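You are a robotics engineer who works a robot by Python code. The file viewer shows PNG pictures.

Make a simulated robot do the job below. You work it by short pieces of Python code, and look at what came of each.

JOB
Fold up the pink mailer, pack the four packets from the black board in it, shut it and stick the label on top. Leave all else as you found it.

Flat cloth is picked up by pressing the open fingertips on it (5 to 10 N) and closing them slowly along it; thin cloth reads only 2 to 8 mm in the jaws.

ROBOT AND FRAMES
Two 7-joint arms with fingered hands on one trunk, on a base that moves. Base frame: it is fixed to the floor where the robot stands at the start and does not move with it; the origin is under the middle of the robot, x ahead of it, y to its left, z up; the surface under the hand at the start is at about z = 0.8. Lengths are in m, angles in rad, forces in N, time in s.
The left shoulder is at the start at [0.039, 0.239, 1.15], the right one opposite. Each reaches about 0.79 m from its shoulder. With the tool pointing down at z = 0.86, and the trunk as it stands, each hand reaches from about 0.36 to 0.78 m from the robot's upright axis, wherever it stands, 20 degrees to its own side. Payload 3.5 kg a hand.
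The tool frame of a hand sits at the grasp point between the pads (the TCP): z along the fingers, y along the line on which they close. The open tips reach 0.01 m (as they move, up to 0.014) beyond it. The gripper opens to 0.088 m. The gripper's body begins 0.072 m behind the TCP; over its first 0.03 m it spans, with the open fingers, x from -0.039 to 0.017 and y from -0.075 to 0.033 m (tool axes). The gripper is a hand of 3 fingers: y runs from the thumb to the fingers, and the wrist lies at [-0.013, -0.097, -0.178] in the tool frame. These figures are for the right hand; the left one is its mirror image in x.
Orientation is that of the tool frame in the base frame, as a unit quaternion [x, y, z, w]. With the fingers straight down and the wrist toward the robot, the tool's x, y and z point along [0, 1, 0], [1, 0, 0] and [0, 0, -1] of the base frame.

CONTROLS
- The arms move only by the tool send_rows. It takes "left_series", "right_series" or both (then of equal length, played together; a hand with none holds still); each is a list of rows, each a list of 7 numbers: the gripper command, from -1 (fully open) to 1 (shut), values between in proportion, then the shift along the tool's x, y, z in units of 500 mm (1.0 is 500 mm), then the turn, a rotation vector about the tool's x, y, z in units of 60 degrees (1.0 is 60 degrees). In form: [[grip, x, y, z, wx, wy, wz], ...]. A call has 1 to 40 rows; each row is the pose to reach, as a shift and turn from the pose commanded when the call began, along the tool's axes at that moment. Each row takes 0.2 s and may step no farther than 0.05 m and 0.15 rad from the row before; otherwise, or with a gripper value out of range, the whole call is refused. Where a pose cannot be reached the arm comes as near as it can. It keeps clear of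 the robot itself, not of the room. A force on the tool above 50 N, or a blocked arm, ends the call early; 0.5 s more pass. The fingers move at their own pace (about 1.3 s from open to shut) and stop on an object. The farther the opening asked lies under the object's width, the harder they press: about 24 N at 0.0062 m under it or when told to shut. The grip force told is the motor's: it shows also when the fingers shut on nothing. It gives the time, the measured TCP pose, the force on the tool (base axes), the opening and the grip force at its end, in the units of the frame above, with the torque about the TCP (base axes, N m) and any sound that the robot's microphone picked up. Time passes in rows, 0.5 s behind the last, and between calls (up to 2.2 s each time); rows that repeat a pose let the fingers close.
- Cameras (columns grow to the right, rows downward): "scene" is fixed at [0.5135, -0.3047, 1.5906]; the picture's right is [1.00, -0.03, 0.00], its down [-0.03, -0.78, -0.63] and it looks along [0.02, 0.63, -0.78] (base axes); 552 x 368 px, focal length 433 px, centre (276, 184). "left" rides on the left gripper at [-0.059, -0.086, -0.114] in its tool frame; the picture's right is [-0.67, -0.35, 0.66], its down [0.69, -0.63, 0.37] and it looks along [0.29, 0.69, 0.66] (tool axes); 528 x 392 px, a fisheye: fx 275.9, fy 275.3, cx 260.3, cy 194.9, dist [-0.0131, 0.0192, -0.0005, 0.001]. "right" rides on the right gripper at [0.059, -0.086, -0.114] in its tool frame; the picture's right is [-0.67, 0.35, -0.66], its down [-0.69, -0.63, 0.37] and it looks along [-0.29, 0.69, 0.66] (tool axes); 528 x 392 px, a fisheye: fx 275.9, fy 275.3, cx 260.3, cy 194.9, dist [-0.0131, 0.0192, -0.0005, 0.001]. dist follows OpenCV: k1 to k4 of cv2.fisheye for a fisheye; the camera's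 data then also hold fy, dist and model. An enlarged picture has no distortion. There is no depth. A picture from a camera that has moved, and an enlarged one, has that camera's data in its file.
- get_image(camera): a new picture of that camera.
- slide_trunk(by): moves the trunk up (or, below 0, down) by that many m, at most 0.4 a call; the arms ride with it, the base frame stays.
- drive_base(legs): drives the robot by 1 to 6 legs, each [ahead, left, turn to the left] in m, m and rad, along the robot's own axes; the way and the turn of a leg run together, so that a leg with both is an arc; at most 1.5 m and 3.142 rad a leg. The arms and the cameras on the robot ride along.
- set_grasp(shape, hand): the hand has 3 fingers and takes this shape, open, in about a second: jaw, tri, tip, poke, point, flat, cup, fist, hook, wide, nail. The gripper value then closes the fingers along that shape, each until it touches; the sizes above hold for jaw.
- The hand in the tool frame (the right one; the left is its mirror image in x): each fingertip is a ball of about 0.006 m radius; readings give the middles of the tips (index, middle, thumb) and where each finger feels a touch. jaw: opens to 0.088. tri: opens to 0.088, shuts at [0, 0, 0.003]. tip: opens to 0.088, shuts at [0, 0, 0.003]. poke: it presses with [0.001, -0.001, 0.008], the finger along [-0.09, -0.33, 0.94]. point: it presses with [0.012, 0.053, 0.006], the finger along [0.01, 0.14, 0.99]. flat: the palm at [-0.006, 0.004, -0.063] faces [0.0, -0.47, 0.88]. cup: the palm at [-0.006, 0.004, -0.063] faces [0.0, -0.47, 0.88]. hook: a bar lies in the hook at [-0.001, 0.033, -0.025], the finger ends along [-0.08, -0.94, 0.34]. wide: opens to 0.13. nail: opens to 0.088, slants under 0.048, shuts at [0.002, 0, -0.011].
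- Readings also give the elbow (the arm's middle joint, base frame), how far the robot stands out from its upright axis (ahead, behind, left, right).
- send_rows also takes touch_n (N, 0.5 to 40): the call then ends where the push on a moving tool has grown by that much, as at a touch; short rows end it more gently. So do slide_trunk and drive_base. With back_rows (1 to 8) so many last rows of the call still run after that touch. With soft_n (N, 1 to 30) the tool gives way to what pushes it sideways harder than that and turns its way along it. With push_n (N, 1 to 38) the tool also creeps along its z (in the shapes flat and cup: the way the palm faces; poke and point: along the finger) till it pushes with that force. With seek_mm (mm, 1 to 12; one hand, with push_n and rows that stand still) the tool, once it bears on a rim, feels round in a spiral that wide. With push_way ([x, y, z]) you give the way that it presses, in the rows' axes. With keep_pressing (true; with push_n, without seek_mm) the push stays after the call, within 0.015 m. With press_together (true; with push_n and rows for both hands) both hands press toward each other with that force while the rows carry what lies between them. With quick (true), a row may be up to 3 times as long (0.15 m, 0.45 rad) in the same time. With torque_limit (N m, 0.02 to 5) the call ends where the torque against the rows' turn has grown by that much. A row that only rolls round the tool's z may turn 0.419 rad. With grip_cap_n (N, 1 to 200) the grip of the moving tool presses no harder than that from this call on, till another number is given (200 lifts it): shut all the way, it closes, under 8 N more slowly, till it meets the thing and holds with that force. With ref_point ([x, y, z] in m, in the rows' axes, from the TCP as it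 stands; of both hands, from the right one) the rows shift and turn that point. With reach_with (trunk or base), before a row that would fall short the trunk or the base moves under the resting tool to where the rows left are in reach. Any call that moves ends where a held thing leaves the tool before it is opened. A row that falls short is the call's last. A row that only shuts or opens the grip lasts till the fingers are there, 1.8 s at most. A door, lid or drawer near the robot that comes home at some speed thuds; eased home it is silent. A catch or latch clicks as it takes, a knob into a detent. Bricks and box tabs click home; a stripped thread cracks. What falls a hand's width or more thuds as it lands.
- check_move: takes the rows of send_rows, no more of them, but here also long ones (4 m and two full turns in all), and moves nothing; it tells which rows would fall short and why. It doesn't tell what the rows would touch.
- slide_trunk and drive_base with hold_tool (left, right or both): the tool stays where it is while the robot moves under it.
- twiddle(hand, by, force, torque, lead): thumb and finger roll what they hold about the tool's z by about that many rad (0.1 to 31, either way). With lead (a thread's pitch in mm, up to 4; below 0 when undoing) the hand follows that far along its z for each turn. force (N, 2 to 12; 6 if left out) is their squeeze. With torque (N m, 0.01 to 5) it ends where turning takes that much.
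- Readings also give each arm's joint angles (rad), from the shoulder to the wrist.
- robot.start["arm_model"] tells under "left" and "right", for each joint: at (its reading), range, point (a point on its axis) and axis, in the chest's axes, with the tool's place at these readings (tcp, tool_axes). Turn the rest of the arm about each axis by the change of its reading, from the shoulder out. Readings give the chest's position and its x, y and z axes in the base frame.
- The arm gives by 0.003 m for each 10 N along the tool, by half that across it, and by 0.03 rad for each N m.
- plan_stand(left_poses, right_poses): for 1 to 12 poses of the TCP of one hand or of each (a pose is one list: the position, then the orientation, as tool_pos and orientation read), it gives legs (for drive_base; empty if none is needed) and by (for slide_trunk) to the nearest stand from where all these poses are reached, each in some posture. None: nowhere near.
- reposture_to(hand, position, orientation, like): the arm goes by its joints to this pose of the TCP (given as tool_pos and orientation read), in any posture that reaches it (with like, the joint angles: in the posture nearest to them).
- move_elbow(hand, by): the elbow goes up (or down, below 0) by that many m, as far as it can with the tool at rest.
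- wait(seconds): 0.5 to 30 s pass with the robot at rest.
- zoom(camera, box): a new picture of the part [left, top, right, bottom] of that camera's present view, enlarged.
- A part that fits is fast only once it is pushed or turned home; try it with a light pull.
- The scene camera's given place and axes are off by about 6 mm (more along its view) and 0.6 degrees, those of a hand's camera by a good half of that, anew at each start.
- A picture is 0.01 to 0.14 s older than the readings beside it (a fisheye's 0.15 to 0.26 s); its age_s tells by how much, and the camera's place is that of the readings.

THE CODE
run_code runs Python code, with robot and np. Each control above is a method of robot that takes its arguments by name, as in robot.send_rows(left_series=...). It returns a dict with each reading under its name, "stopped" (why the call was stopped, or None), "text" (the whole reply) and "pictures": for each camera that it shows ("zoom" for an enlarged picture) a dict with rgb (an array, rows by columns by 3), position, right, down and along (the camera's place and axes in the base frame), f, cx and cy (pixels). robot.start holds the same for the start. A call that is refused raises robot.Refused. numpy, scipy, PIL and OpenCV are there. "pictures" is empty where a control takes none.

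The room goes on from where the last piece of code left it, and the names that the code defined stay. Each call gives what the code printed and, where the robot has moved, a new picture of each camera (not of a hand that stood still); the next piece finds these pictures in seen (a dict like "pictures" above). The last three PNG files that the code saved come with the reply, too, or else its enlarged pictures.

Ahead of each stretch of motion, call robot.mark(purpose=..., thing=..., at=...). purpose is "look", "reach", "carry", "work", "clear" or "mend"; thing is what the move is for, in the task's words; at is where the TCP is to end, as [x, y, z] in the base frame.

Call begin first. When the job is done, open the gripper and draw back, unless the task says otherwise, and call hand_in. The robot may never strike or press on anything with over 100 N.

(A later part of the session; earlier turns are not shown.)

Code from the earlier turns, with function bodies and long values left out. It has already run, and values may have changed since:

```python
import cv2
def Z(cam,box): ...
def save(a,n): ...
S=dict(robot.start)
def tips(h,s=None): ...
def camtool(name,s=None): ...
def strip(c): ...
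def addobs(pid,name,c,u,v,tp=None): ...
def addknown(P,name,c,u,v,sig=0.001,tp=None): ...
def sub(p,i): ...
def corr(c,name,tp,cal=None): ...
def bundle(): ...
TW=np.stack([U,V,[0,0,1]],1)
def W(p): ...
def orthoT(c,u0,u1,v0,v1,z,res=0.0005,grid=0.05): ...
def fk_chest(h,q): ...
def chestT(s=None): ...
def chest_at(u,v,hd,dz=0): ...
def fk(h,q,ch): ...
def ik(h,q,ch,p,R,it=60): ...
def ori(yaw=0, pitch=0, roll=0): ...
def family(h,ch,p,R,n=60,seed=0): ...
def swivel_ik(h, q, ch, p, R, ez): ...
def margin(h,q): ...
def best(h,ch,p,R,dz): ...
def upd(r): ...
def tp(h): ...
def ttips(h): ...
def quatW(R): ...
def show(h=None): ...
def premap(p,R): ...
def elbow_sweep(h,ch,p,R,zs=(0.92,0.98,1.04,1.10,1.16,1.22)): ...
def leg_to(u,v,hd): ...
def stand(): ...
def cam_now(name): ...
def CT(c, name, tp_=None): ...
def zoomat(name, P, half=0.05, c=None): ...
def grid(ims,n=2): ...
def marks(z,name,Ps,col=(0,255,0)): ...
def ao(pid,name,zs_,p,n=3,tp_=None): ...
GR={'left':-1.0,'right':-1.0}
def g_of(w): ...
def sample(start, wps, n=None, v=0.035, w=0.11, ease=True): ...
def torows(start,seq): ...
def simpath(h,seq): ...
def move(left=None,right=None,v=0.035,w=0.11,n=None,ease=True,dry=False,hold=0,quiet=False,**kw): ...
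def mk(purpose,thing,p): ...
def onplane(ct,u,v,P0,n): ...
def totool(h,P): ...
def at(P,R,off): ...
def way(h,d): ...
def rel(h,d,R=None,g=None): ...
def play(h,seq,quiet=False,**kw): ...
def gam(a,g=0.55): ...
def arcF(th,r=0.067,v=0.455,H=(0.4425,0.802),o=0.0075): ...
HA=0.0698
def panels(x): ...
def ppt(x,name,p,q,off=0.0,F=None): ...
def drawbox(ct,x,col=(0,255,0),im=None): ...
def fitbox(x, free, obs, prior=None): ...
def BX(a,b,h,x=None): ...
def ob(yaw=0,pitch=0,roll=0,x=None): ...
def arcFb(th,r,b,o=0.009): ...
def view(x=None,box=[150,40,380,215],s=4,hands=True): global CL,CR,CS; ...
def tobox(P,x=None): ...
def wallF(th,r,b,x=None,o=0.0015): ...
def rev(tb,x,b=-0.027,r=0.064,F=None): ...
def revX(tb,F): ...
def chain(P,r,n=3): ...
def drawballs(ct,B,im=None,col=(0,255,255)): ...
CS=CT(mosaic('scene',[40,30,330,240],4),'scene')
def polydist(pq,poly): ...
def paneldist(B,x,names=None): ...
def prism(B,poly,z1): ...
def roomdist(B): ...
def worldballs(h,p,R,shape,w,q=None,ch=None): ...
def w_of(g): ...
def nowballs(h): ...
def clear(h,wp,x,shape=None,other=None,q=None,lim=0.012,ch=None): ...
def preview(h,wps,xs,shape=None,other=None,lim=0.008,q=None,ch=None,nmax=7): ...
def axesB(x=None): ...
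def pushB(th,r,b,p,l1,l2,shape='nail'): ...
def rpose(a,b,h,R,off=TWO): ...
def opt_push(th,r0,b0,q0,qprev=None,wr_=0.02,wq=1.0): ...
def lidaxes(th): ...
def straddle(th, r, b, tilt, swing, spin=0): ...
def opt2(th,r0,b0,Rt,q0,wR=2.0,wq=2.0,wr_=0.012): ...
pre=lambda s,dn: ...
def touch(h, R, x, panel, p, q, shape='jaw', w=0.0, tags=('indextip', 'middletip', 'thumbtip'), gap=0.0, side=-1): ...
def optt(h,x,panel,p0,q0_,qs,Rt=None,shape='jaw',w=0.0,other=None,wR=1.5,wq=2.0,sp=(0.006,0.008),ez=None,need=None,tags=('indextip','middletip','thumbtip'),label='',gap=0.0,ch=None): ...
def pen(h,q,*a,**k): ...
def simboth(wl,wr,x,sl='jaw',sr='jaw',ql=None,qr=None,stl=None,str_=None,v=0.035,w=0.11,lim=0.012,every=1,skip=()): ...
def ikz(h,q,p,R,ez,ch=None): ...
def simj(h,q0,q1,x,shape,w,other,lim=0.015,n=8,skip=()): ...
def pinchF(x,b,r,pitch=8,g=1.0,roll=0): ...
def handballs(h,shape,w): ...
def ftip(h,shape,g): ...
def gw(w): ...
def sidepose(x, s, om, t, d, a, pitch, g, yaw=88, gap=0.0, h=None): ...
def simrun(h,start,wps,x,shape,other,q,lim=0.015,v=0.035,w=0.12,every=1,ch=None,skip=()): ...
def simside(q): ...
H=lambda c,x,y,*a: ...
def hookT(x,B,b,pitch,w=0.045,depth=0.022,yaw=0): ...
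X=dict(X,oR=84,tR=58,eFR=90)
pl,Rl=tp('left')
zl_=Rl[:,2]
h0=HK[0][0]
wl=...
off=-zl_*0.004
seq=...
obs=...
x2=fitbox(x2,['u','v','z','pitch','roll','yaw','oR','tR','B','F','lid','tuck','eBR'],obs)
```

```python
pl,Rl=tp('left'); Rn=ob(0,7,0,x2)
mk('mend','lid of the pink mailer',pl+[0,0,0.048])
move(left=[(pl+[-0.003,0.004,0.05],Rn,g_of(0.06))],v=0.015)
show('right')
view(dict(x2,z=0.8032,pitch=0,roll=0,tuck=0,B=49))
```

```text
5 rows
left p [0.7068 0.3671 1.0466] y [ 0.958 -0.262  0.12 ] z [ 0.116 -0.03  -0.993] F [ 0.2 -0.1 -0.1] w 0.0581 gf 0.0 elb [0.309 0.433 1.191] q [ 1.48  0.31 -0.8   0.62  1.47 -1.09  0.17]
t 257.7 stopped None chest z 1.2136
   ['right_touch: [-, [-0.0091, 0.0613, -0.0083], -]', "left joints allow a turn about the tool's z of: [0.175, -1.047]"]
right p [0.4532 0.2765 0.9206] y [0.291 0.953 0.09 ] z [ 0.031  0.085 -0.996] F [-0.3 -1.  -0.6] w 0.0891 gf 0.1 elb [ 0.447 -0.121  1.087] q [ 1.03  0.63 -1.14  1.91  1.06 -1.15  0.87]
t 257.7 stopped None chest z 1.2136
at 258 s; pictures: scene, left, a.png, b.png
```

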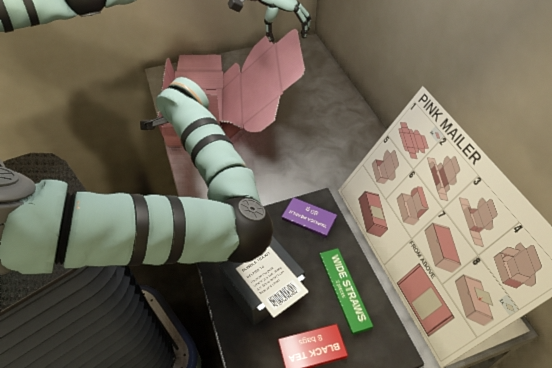

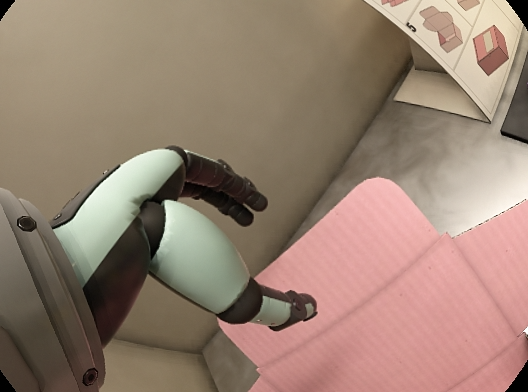

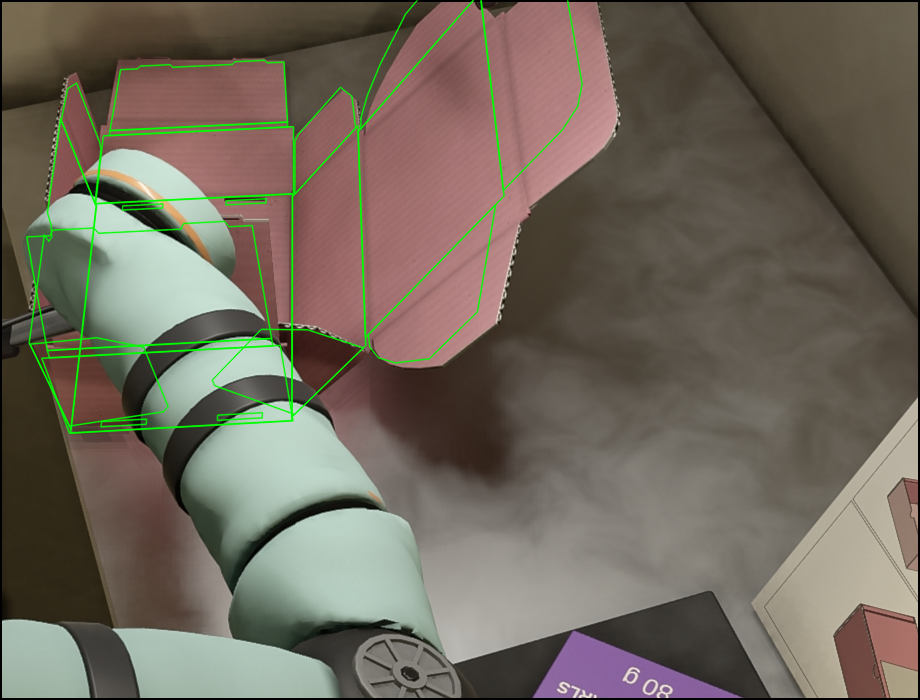

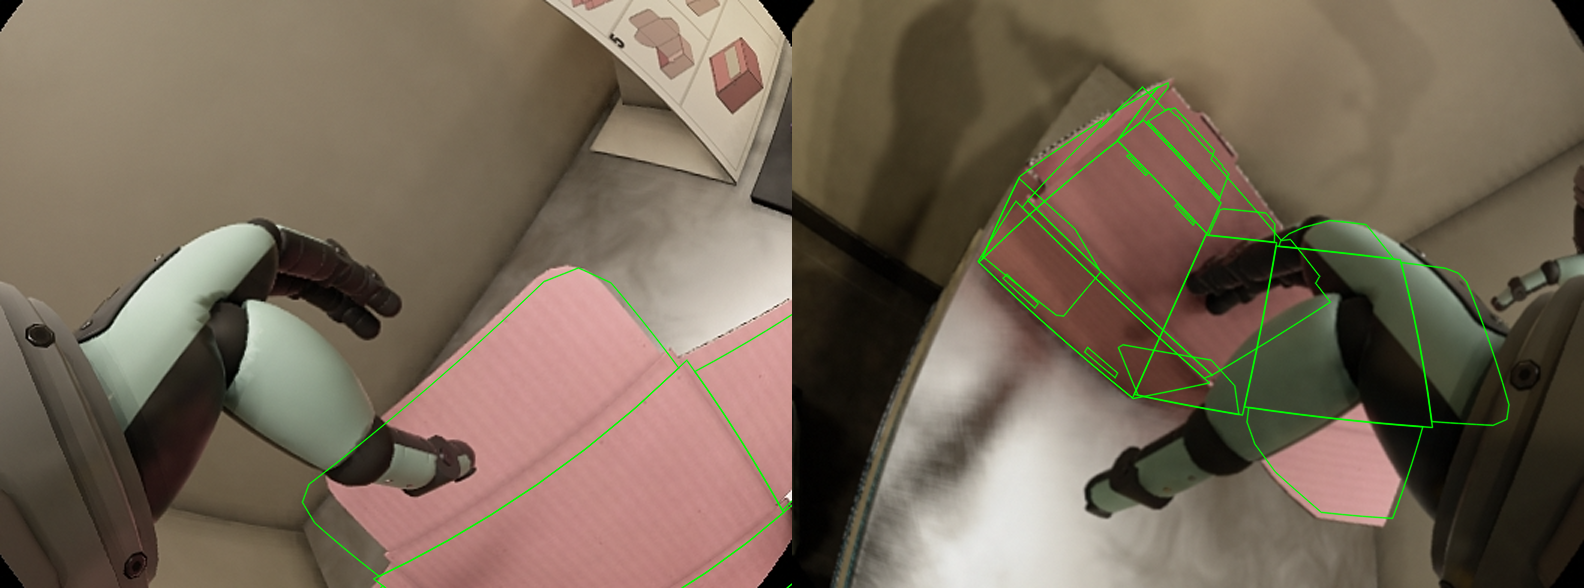

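```python
obs=[(CS,285,62,'iL',0.0765,0.063),(CS,119,61,'iL',0.0765,-0.063),(CS,244,199,'base',0.0367,0.107),(CS,342,88,'eBL',0.065,0.059),(CS,497,322,'dR',0.069,0.103),(CS,441,367,'dR',0.069,0.059),(CS,270,221,'iR',0.0765,0.063),(CS,76,73,'eFL',0.065,0.059),(CS,368,349,'eBR',0,0.075),(CS,281,324,'eBR',0.065,0.059),
 (CR,1171-792,79,'iR',0.0765,-0.063,-0.003),(CR,1027-792,197,'oR',0.0787,-0.0705,-0.003),(CR,1028-792,168,'F',0.0763,-0.11,-0.003),(CR,1383-792,525,'dR',0.069,0.103),(CR,1320-792,517,'dR',0.069,0.059),(CL,566,266,'tuck',0.0656,-0.092),(CL,670,348,'lid',0.1345,-0.103),(CL,386,552,'lid',0.1345,0.103),(CS,100,127,'oL',0.0787,-0.0705),(CS,527,211,'lid',0.1345,-0.103),(CS,617,125,'tuck',0.069,-0.085)]
X=fitbox(dict(x2,tuck=0),['u','v','z','pitch','roll','yaw','oR','tR','B','F','lid','tuck','eBR'],obs)
view(X); print(tobox(ttips('right')),tobox(ttips('left')),tobox(ppt(X,'tuck',0.0715,-0.02)),np.round(ppt(X,'iL',0.0765,-0.063),3),[np.round(ppt(X,'base',a,b)[2],4) for a in(-HA,HA) for b in(-.113,.113)])
```

```text
{'u': 0.4833, 'v': 0.4507, 'z': 0.8078, 'yaw': -15.8, 'F': 82.1, 'pitch': 3.2, 'roll': -0.3, 'B': 48.1, 'lid': -0.8, 'eBR': 79.5, 'eFR': 90, 'oR': 81.3, 'tR': 17.3, 'tuck': -3.7} res mm [1.4 0.5 0.4 2.  0.7 1.5 2.3 1.4 0.5 6.7 3.2 0.1 1.6 0.6 1.6 0.9 0.5 4.7 0.6 0.6 1.4]
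[[ 0.0148 -0.1266  0.1196]
 [ 0.0284 -0.1258  0.1189]
 [ 0.0177 -0.2258  0.112 ]] [[ 0.274  -0.0243  0.2447]
 [ 0.274  -0.0108  0.2451]
 [ 0.2021 -0.0196  0.2367]] [ 0.2756 -0.0189  0.1955] [0.497 0.732 0.81 ] [np.float64(0.8123), np.float64(0.8111), np.float64(0.8045), np.float64(0.8033)]
at 258 s; pictures: a.png, b.png
```

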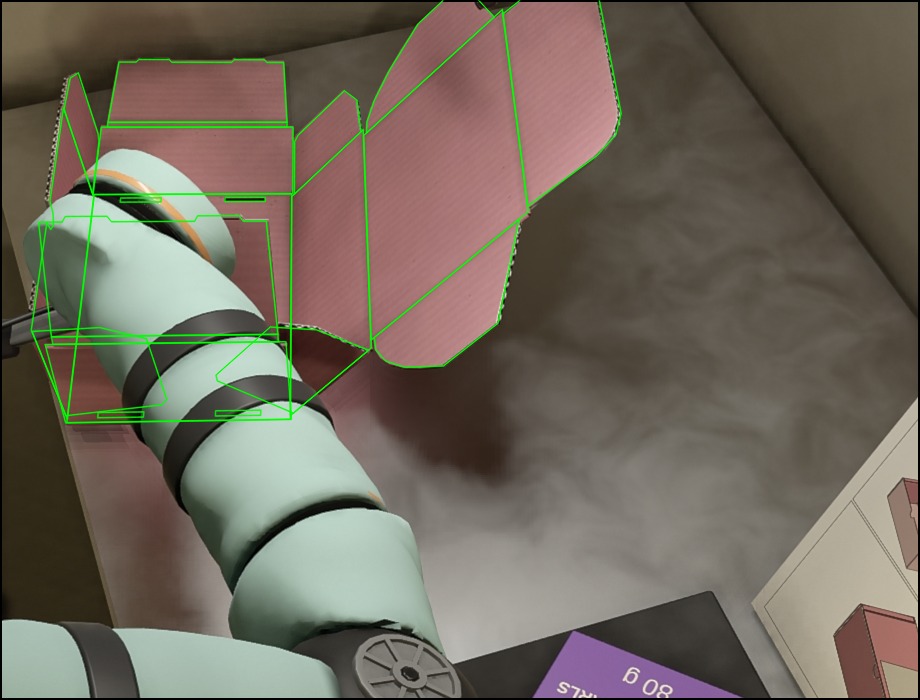

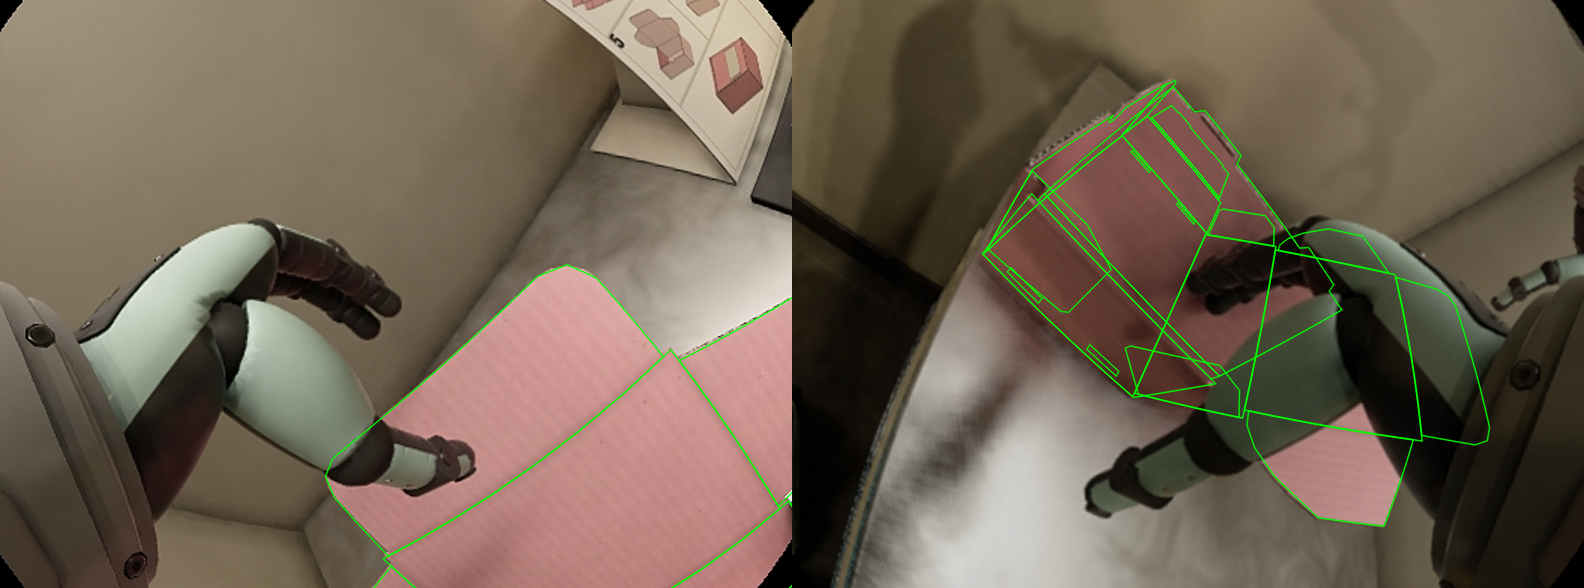

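```python
XP=dict(X); o,d,l,n=panels(XP)['iR']; print([(np.round([(t-o)@d,(t-o)@l,(t-o)@n],4)) for t in ttips('right')[:2]])
XF=dict(X,z=0.8032,pitch=0,roll=0,u=0.4828,tuck=-2,lid=0)
S2=[(86,26,0.043,0.016,5,gw(0.088)),(89,38,0.045,0.014,5,gw(0.088)),(88,50,0.046,0.013,5,gw(0.088)),(84,61,0.046,0.012,5,gw(0.088))]
PA=[sidepose(XF,'R',*s,gap=-0.002) for s in S2]
print(tobox(tp('right')[0]),[np.round(tobox(p_[0][0]),4) for p_ in PA])
preview('right',[p_[0] for p_ in PA],[p_[1] for p_ in PA],'wide',nowballs('left'),0.015)
mk('work','right inner wall of the pink mailer',PA[-1][0][0])
move(right=[p_[0] for p_ in PA],v=0.011,w=0.08,hold=3)
print(TW.T@np.array(S['right_mean force'])); view(dict(PA[-1][1],eFR=90,eBR=95))
```

```text
[array([ 0.0305,  0.0084, -0.0067]), array([ 0.0307,  0.022 , -0.0059])]
[ 0.0185 -0.1758  0.1174] [array([ 0.0113, -0.1572,  0.1246]), array([ 0.0093, -0.1403,  0.1223]), array([ 0.0083, -0.1332,  0.1179]), array([ 0.0073, -0.1344,  0.1136])]
0 err 0.0000 m 0.67 [ 1.1  0.6 -1.1  1.8  1.1 -1.2  0.9] indextip/iR:-2 middletip/iR:-2 index/iR:2 middle/iR:2
1 err 0.0000 m 0.74 [ 1.1  0.5 -1.1  1.8  1.1 -1.2  0.9] indextip/iR:-2 middletip/iR:-2 index/iR:4 middle/iR:4
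2 err 0.0001 m 0.77 [ 1.1  0.5 -1.1  1.7  1.1 -1.1  0.9] indextip/iR:-2 middletip/iR:-2 index/iR:5 middle/iR:5
3 err 0.0000 m 0.77 [ 1.1  0.5 -1.2  1.7  1.1 -1.1  0.9] indextip/iR:-2 middletip/iR:-2 index/iR:6 middle/iR:6
6 rows
right p [0.452  0.3191 0.9164] y [0.306 0.948 0.086] z [ 0.025  0.082 -0.996] F [-0.4 -1.8  1.1] w 0.0901 gf 0.0 elb [ 0.447 -0.079  1.086] q [ 1.08  0.5  -1.15  1.76  1.04 -1.15  0.89]
t 260.1 stopped None chest z 1.2136
   ['left_mean force: [0.07, -0.17, 0.03]', 'right_mean force: [1.2, -1.62, 1.61]', 'right_touch: [-, [-0.0058, 0.0514, 0.0093], -]', "right joints allow a turn about the tool's z of: [1.571, -2.269]"]
[ 0.644  -1.9104  1.61  ]
at 260 s; pictures: scene, right, a.png, b.png
```

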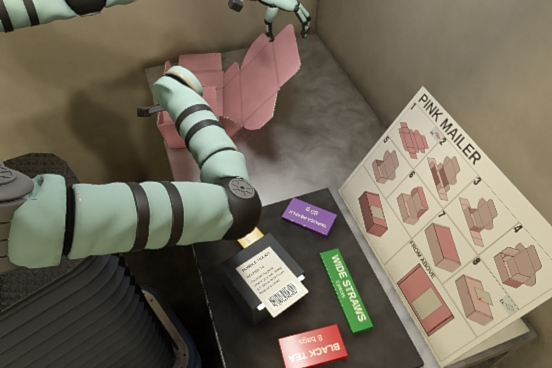

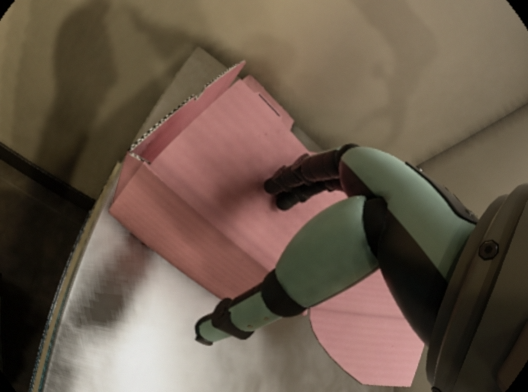

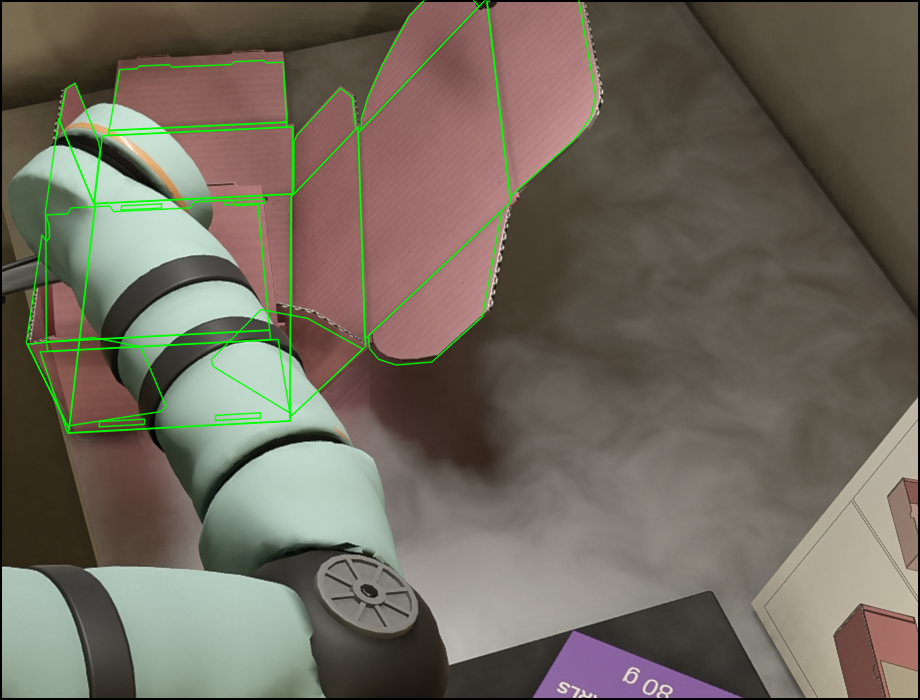

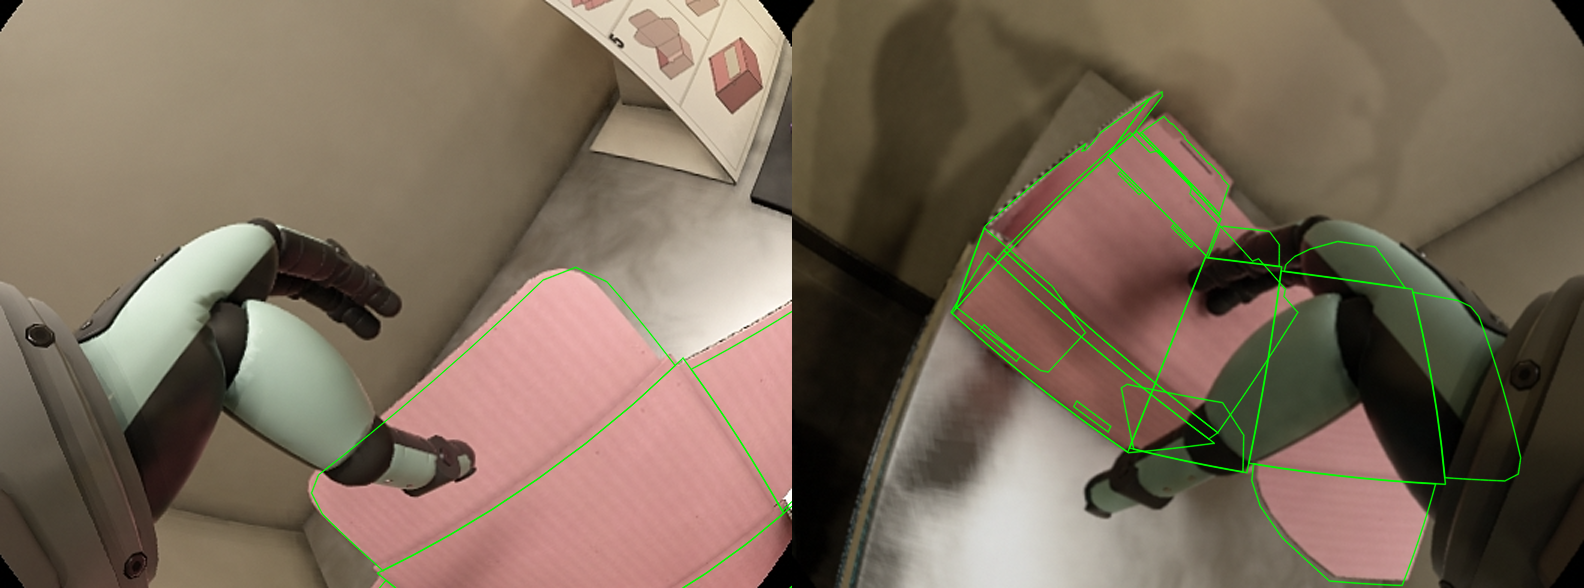

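```python
obs=[(CS,341,87,'eBL',0.065,0.059),(CS,490,309,'dR',0.069,0.103),(CS,262,186,'iR',0.0765,0.063),(CS,75,84,'eFL',0.065,0.059),(CS,366,343,'eBR',0,0.075),(CS,277,303,'eBR',0.065,0.059),(CS,30,342,'F',0.0763,-0.11),(CS,292,126,'oL',0.0787,0.0705),
 (CR,1154-792,120,'iR',0.0765,-0.063,-0.003),(CR,996-792,243,'oR',0.0787,-0.0705,-0.003),(CR,956-792,311,'oR',0,-0.0705,-0.003),(CR,986-792,226,'F',0.0763,-0.11,-0.003),(CR,1402-792,581,'dR',0.069,0.103),(CR,1330-792,576,'dR',0.069,0.059),(CL,566,269,'tuck',0.0656,-0.092),(CL,670,356,'lid',0.1345,-0.103),(CL,376,570,'lid',0.1345,0.103),(CS,516,193,'lid',0.1345,-0.103)]
X=fitbox(dict(XF,oR=90,tR=50),['u','v','yaw','oR','tR','B','F','lid','tuck','eBR'],obs)
o,d,l,n=panels(X)['iR']; print([(np.round([(t-o)@d,(t-o)@l,(t-o)@n],4)) for t in ttips('right')[:2]],tobox(ppt(X,'tuck',0.0715,-0.01)))
OHR=worldballs('right',*tp('right'),'wide',w_of(GR['right']),np.array(S['right_joint angles']))
HK=[hookT(dict(X,lid=l_,tuck=t_),B,-0.008,p_,w_,0.024) for B,l_,t_,p_,w_ in [(X['B'],X['lid'],X['tuck'],7,0.058),(56,2,-1,8,0.052),(66,4,0,10,0.048),(76,6,1,12,0.048),(83,7,2,14,0.048)]]
h0=HK[0][0]; da=np.array([np.cos(np.radians(X['yaw'])),np.sin(np.radians(X['yaw'])),0])
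wl=[(h0[0]+[0,0,0.036]+da*0.011,h0[1],h0[2]),(h0[0]+da*0.011,h0[1],h0[2])]
q=simrun('left',tp('left')+(GR['left'],),wl,X,'jaw',OHR,np.array(S['left_joint angles']),lim=0.02,v=0.018)
preview('left',[k[0] for k in HK],[k[1] for k in HK],'jaw',OHR,0.02,q); print(tobox(tp('left')[0]),tobox(wl[0][0]))
```

```text
{'u': 0.4852, 'v': 0.4517, 'z': 0.8032, 'yaw': -15.2, 'F': 81.8, 'pitch': 0, 'roll': 0, 'B': 46.5, 'lid': 1.8, 'eBR': 97.0, 'eFR': 90, 'oR': 90.9, 'tR': 44.0, 'tuck': 1.5} res mm [0.7 2.2 1.3 1.4 3.3 4.1 0.8 1.1 1.1 3.6 4.5 0.7 0.4 1.2 0.8 1.  1.9 3.2]
[array([ 0.0378,  0.0003, -0.0061]), array([ 0.0375,  0.0139, -0.0052])] [ 0.2588 -0.01    0.2113]
0.0001 [ 1.5  0.3 -0.8  0.5  1.5 -1.1  0.1] [0.31 0.42 1.19] []
0.0002 [ 1.5  0.2 -0.8  0.3  1.5 -1.  -0.1] [0.32 0.4  1.2 ] [(16, 'indextip', 'tuck'), (16, 'middletip', 'tuck')]
0.0015 [ 1.5  0.2 -0.8  0.2  1.6 -0.9 -0.2] [0.32 0.38 1.2 ] [(11, 'indextip', 'tuck'), (11, 'middletip', 'tuck'), (13, 'index', 'tuck'), (13, 'middle', 'tuck')]
0.003 [ 1.5  0.2 -0.8  0.2  1.6 -0.9 -0.2] [0.32 0.38 1.19] [(10, 'index', 'tuck'), (10, 'middle', 'tuck'), (14, 'indextip', 'tuck'), (14, 'middletip', 'tuck')]
0.0047 [ 1.5  0.1 -0.9  0.1  1.7 -0.9 -0.3] [0.32 0.37 1.19] [(8, 'index', 'tuck'), (8, 'middle', 'tuck'), (11, 'thumbtip', 'tuck'), (16, 'thumbtip', 'lid')]
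0 err 0.0039 m 0.03 [ 1.6  0.1 -0.9  0.1  1.7 -0.9 -0.3] index/tuck:-2 middle/tuck:-2 indextip/tuck:10 middletip/tuck:10 thumbtip/tuck:19
1 err 0.0339 m 0.03 [ 1.6  0.2 -0.8  0.1  1.7 -1.  -0.3] index/tuck:-1 middle/tuck:-1 indextip/tuck:9 middletip/tuck:9
2 err 0.0769 m 0.03 [ 1.6  0.2 -0.5  0.1  1.6 -1.1 -0.3] index/tuck:-1 middle/tuck:-1 indextip/tuck:7 middletip/tuck:7
3 err 0.1218 m 0.03 [ 1.6  0.3 -0.3  0.1  1.4 -1.3 -0.4] index/tuck:-1 middle/tuck:-1 indextip/tuck:4 middletip/tuck:4
4 err 0.1526 m 0.03 [ 1.6  0.3 -0.1  0.1  1.4 -1.4 -0.4] index/tuck:-1 middle/tuck:-1 indextip/tuck:1 middletip/tuck:1
[ 0.236  -0.0237  0.2436] [ 0.2432 -0.0105  0.22  ]
at 260 s; pictures: none, as the robot has not moved
```

```python
HK=[hookT(dict(X,lid=l_,tuck=t_),B,-0.008,p_,w_,dp) for B,l_,t_,p_,w_,dp in [(X['B'],X['lid'],X['tuck'],17,0.066,0.021),(50,2,1.5,16,0.052,0.022),(57,3,1.5,14,0.046,0.024),(66,5,2,13,0.046,0.024),(76,6,2,13,0.046,0.024),(83,7,2,14,0.046,0.024)]]
h0=HK[0][0]
wl=[(h0[0]+[0,0,0.034]+da*0.011,h0[1],h0[2]),(h0[0]+da*0.009,h0[1],h0[2])]
q=simrun('left',tp('left')+(GR['left'],),wl,X,'jaw',OHR,np.array(S['left_joint angles']),lim=0.02,v=0.018)
preview('left',[k[0] for k in HK],[k[1] for k in HK],'jaw',OHR,0.02,q)
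```

```text
0.0 [ 1.4  0.3 -0.8  0.6  1.5 -1.   0.1] [0.31 0.44 1.18] []
0.0001 [ 1.4  0.3 -0.8  0.7  1.4 -0.9  0.1] [0.3  0.45 1.16] []
0.0 [ 1.3  0.3 -0.8  0.7  1.4 -0.8  0.1] [0.29 0.45 1.15] [(14, 'indextip', 'tuck'), (14, 'middletip', 'tuck'), (16, 'index', 'tuck'), (16, 'middle', 'tuck')]
0.0 [ 1.3  0.3 -0.8  0.7  1.4 -0.8  0. ] [0.29 0.45 1.14] [(9, 'index', 'tuck'), (9, 'middle', 'tuck'), (12, 'thumbtip', 'tuck'), (13, 'indextip', 'tuck')]
0.0001 [ 1.3  0.3 -0.8  0.7  1.4 -0.7 -0. ] [0.29 0.45 1.14] [(5, 'index', 'tuck'), (5, 'middle', 'tuck'), (7, 'thumbtip', 'tuck'), (8, 'thumbtip', 'lid')]
0 err 0.0000 m 0.74 [ 1.3  0.4 -0.8  0.8  1.3 -0.8  0.1] index/tuck:-3 middle/tuck:-3 indextip/tuck:9 middletip/tuck:9 thumbtip/lid:14 thumbtip/tuck:14
1 err 0.0000 m 0.81 [ 1.3  0.4 -0.8  0.9  1.3 -0.8  0.2] index/tuck:-1 middle/tuck:-1 indextip/tuck:10 middletip/tuck:10 thumbtip/tuck:11 thumbtip/lid:14
2 err 0.0000 m 0.93 [ 1.2  0.5 -0.8  1.1  1.3 -1.   0.3] index/tuck:0 middle/tuck:0 indextip/tuck:10 middletip/tuck:10 thumbtip/tuck:16
3 err 0.0001 m 1.09 [ 1.2  0.7 -0.8  1.4  1.3 -1.1  0.5] index/tuck:0 middle/tuck:0 indextip/tuck:7 middletip/tuck:7
4 err 0.0001 m 0.89 [ 1.1  0.8 -0.8  1.6  1.4 -1.1  0.6] index/tuck:0 middle/tuck:0 indextip/tuck:4 middletip/tuck:4
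5 err 0.0000 m 0.73 [ 1.   1.  -0.7  1.8  1.4 -1.1  0.7] index/tuck:0 middle/tuck:0 indextip/tuck:1 middletip/tuck:1
at 260 s; pictures: none, as the robot has not moved
```

```python
mk('reach','lid of the pink mailer, to stand the back wall up',h0[0])
move(left=wl,v=0.016,quiet=True); print(S['left_touch'] if 'left_touch' in S else None, np.round(TW.T@np.array(S['left_force']),1), tobox(ttips('left')))
mk('work','back wall of the pink mailer',HK[-1][0][0])
move(left=[k[0] for k in HK],v=0.02,w=0.08,hold=2)
show('right'); view(dict(HK[-1][1],eFR=90,eBR=92))
```

```text
[None, [0.0112, 0.0325, 0.0096], None] [-0.   0.3 -0.2] [[ 0.2792 -0.0143  0.1903]
 [ 0.2789 -0.0013  0.1906]
 [ 0.2036 -0.0095  0.1691]]
12 rows
left p [0.5403 0.4232 1.0572] y [ 0.937 -0.249  0.244] z [ 0.236 -0.064 -0.97 ] F [ 0.1 -0.3  0. ] w 0.0453 gf 0.1 elb [0.159 0.605 1.151] q [ 1.04  0.96 -0.77  1.8   1.34 -1.12  0.71]
t 266.0 stopped None chest z 1.2154
   ['left_mean force: [0.51, 0.16, 0.06]', 'left_touch: [[-0.0066, 0.0286, -0.0202], -, -]', 'right_mean force: [0.45, -2.2, 1.18]', 'right_touch: [-, [-0.0054, 0.0512, 0.0094], -]', "left joints allow a turn about the tool's z of: [4.538, -1.571]"]
right p [0.4531 0.3193 0.9155] y [0.306 0.948 0.086] z [ 0.025  0.082 -0.996] F [-0.8 -2.1  0.9] w 0.0892 gf 0.0 elb [ 0.446 -0.079  1.082] q [ 1.07  0.49 -1.15  1.75  1.04 -1.15  0.88]
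t 266.0 stopped None chest z 1.2154
at 266 s; pictures: scene, left, a.png, b.png
```

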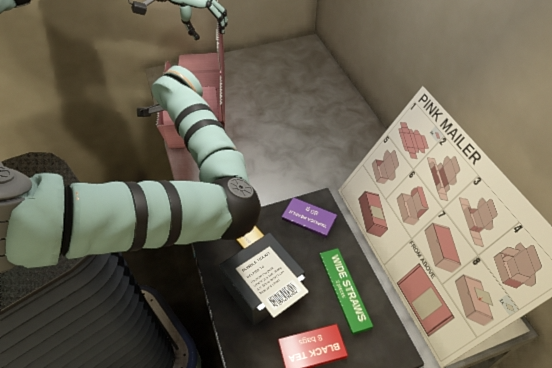

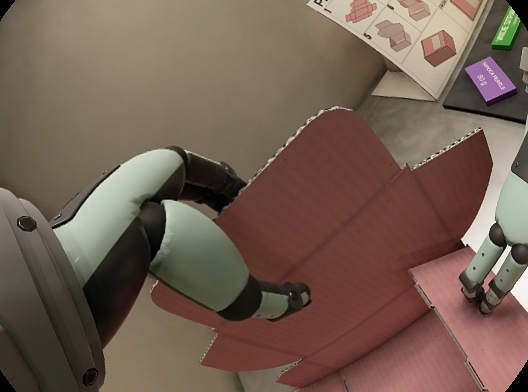

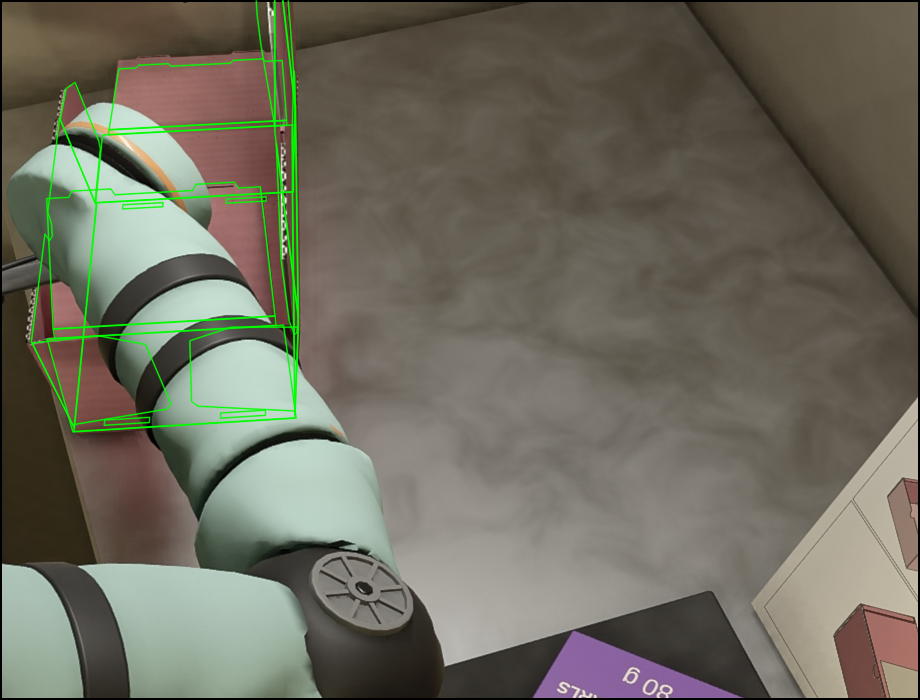

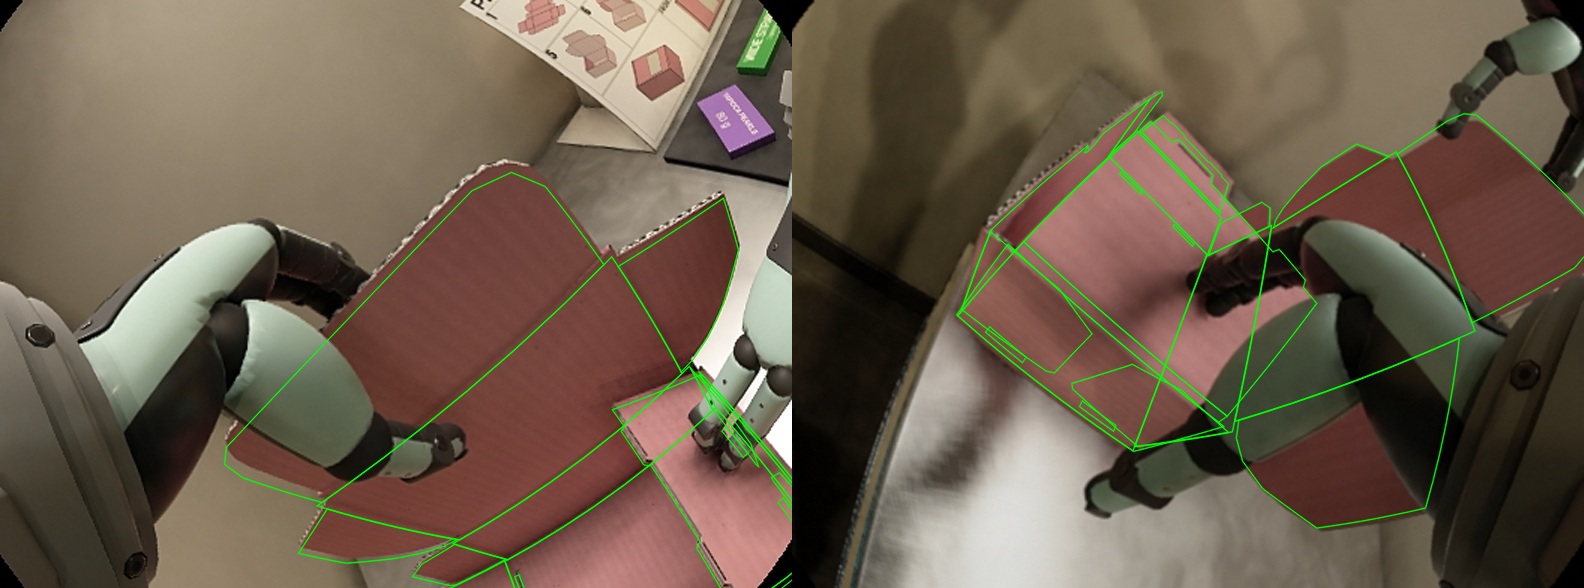

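```python
X=dict(HK[-1][1],eFR=90,eBR=92,B=84,lid=5,tuck=1,u=0.4845)
def rollpose(x,s,t,d,a,pitch,om=90,tg=0.0,gap=-0.0015,wmin=0.0,yaw=90):
    # opening such that the thumb is tg from the outer wall while the fingertips bear on the inner panel
    h='right' if s=='R' else 'left'
    def gapT(w):
        wp,xx=sidepose(x,s,om,t,d,a,pitch,gw(w),yaw,gap); th=wp[0]+wp[1]@ftip(h,'wide',gw(w))[1]; o,dd,l,n=panels(xx)['o'+s]
        return -(th-o)@n-0.003-0.0062
    from scipy.optimize import brentq
    w=brentq(lambda w:gapT(w)-tg,0.0,0.12) if gapT(0)<tg else 0.0
    return sidepose(x,s,om,t,d,a,pitch,gw(max(w,wmin)),yaw,gap)+(w,)
S3=[(60,0.039,0.008,8,0.040),(78,0.041,0.006,12,0.018),(95,0.043,0.004,15,0.004),(112,0.045,0.003,14,0.0),(130,0.047,0.002,10,0.0),(148,0.049,0.001,6,0.0),(165,0.05,0,2,0.0),(178,0.051,0,0,0.0)]
PB=[rollpose(X,'R',t,d,a,p_,90,tg) for t,d,a,p_,tg in S3]
for k in PB:
    wp=k[0]; f,th=ftip('right','wide',wp[2]); print(k[1]['tR'],'w %.4f'%k[2],np.round(tobox(wp[0]),4),np.round(tobox(wp[0]+wp[1]@f),4),np.round(tobox(wp[0]+wp[1]@th),4))
preview('right',[k[0] for k in PB],[k[1] for k in PB],'wide',nowballs('left'),0.012); print(tobox(tp('right')[0]))
```

```text
60 w 0.0715 [ 0.0055 -0.1211  0.1064] [ 0.008  -0.0803  0.1099] [ 0.0055 -0.1625  0.0992]
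78 w 0.0593 [ 0.0035 -0.1057  0.0942] [ 0.006  -0.071   0.0992] [ 0.0035 -0.1405  0.0851]
95 w 0.0513 [ 0.0015 -0.096   0.0808] [ 0.004  -0.0654  0.0865] [ 0.0015 -0.1265  0.0707]
112 w 0.0485 [ 0.0005 -0.0932  0.0673] [ 0.003  -0.0638  0.0722] [ 0.0005 -0.1225  0.0581]
130 w 0.0442 [-0.0005 -0.0947  0.0544] [ 0.002  -0.067   0.0568] [-0.0005 -0.1225  0.0475]
148 w 0.0353 [-0.0015 -0.0986  0.0429] [ 0.001  -0.0752  0.0428] [-0.0015 -0.1225  0.0382]
165 w 0.0229 [-0.0025 -0.1044  0.0353] [-0.     -0.0872  0.0331] [-0.0025 -0.1225  0.0322]
178 w 0.0117 [-0.0025 -0.1098  0.031 ] [ 0.     -0.098   0.0281] [-0.0025 -0.1225  0.0282]
0 err 0.0000 m 0.84 [ 1.1  0.5 -1.2  1.7  1.  -1.   0.8] indextip/iR:-2 middletip/iR:-2 index/iR:6 middle/iR:6
1 err 0.0000 m 0.82 [ 1.   0.4 -1.1  1.6  0.9 -0.9  0.7] indextip/iR:-1 middletip/iR:-1 index/iR:7 middle/iR:7
2 err 0.0000 m 0.79 [ 1.   0.4 -1.1  1.6  0.8 -0.8  0.7] indextip/iR:-2 middletip/iR:-2 thumbtip/oR:4 index/iR:7 middle/iR:7 thumbtip/sR:7 thumb/oR:8
3 err 0.0000 m 0.77 [ 1.   0.4 -1.2  1.5  0.8 -0.8  0.7] indextip/iR:-1 middletip/iR:-1 thumbtip/oR:0 thumb/oR:3 index/iR:6 middle/iR:6 thumb/sR:6
4 err 0.0000 m 0.75 [ 1.   0.3 -1.2  1.5  0.9 -0.8  0.7] indextip/iR:-1 middletip/iR:-1 thumbtip/oR:0 thumb/oR:2 index/iR:5 middle/iR:5 thumb/sR:5
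5 err 0.0000 m 0.73 [ 1.   0.3 -1.2  1.4  0.9 -0.9  0.7] indextip/iR:-1 middletip/iR:-1 thumbtip/oR:0 thumb/oR:2 index/iR:4 middle/iR:4 thumb/sR:5
6 err 0.0000 m 0.71 [ 1.1  0.3 -1.2  1.4  1.  -0.9  0.7] indextip/iR:-2 middletip/iR:-2 thumbtip/oR:0 index/iR:3 middle/iR:3 thumb/oR:3 thumbtip/eFR:5
7 err 0.0001 m 0.71 [ 1.1  0.3 -1.2  1.4  1.  -1.   0.7] indextip/iR:-2 middletip/iR:-1 thumbtip/oR:0 index/iR:3 middle/iR:3 thumb/oR:3 middletip/eBR:4
[ 0.0044 -0.136   0.1123]
at 266 s; pictures: none, as the robot has not moved
```

```python
mk('work','right inner wall of the pink mailer',PB[-1][0][0])
move(right=[k[0] for k in PB[:6]],v=0.009,w=0.08,hold=2)
print(S['right_fingertips'],tobox(ttips('right')))
view(PB[5][1])
zl=Z('left',[380,200,528,392]); ZL=CT(zl,'left'); zr=Z('right',[80,90,330,340]); ZR=CT(zr,'right')
save(np.hstack([cv2.resize(z_['rgb'],None,fx=1.5,fy=1.5,interpolation=cv2.INTER_CUBIC) for z_ in (zl,zr)]),'c.png')
```

```text
12 rows
right p [0.4583 0.3584 0.8515] y [0.26  0.959 0.11 ] z [ 0.031  0.105 -0.994] F [ 2.2  0.2 10.2] w 0.0391 gf 4.7 elb [ 0.421 -0.047  1.057] q [ 1.03  0.34 -1.2   1.47  0.94 -0.92  0.67]
t 268.8 stopped None chest z 1.2152
   ['left_mean force: [0.74, -0.3, 0.05]', 'right_mean force: [1.28, 0.7, 9.24]', 'right_touch: [[0.0045, 0.0235, 0.0051], [-0.0086, 0.0243, 0.006], [0.0002, -0.0169, 0.0022]]', "right joints allow a turn about the tool's z of: [1.396, -1.396]"]
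[[0.0048, 0.0252, 0.0034], [-0.009, 0.0278, 0.0031], [-0.0002, -0.0227, 0.0017]] [[-0.0056 -0.0715  0.0477]
 [ 0.0082 -0.0689  0.0483]
 [-0.0006 -0.1193  0.0441]]
at 269 s; pictures: scene, right, a.png, b.png, c.png
```

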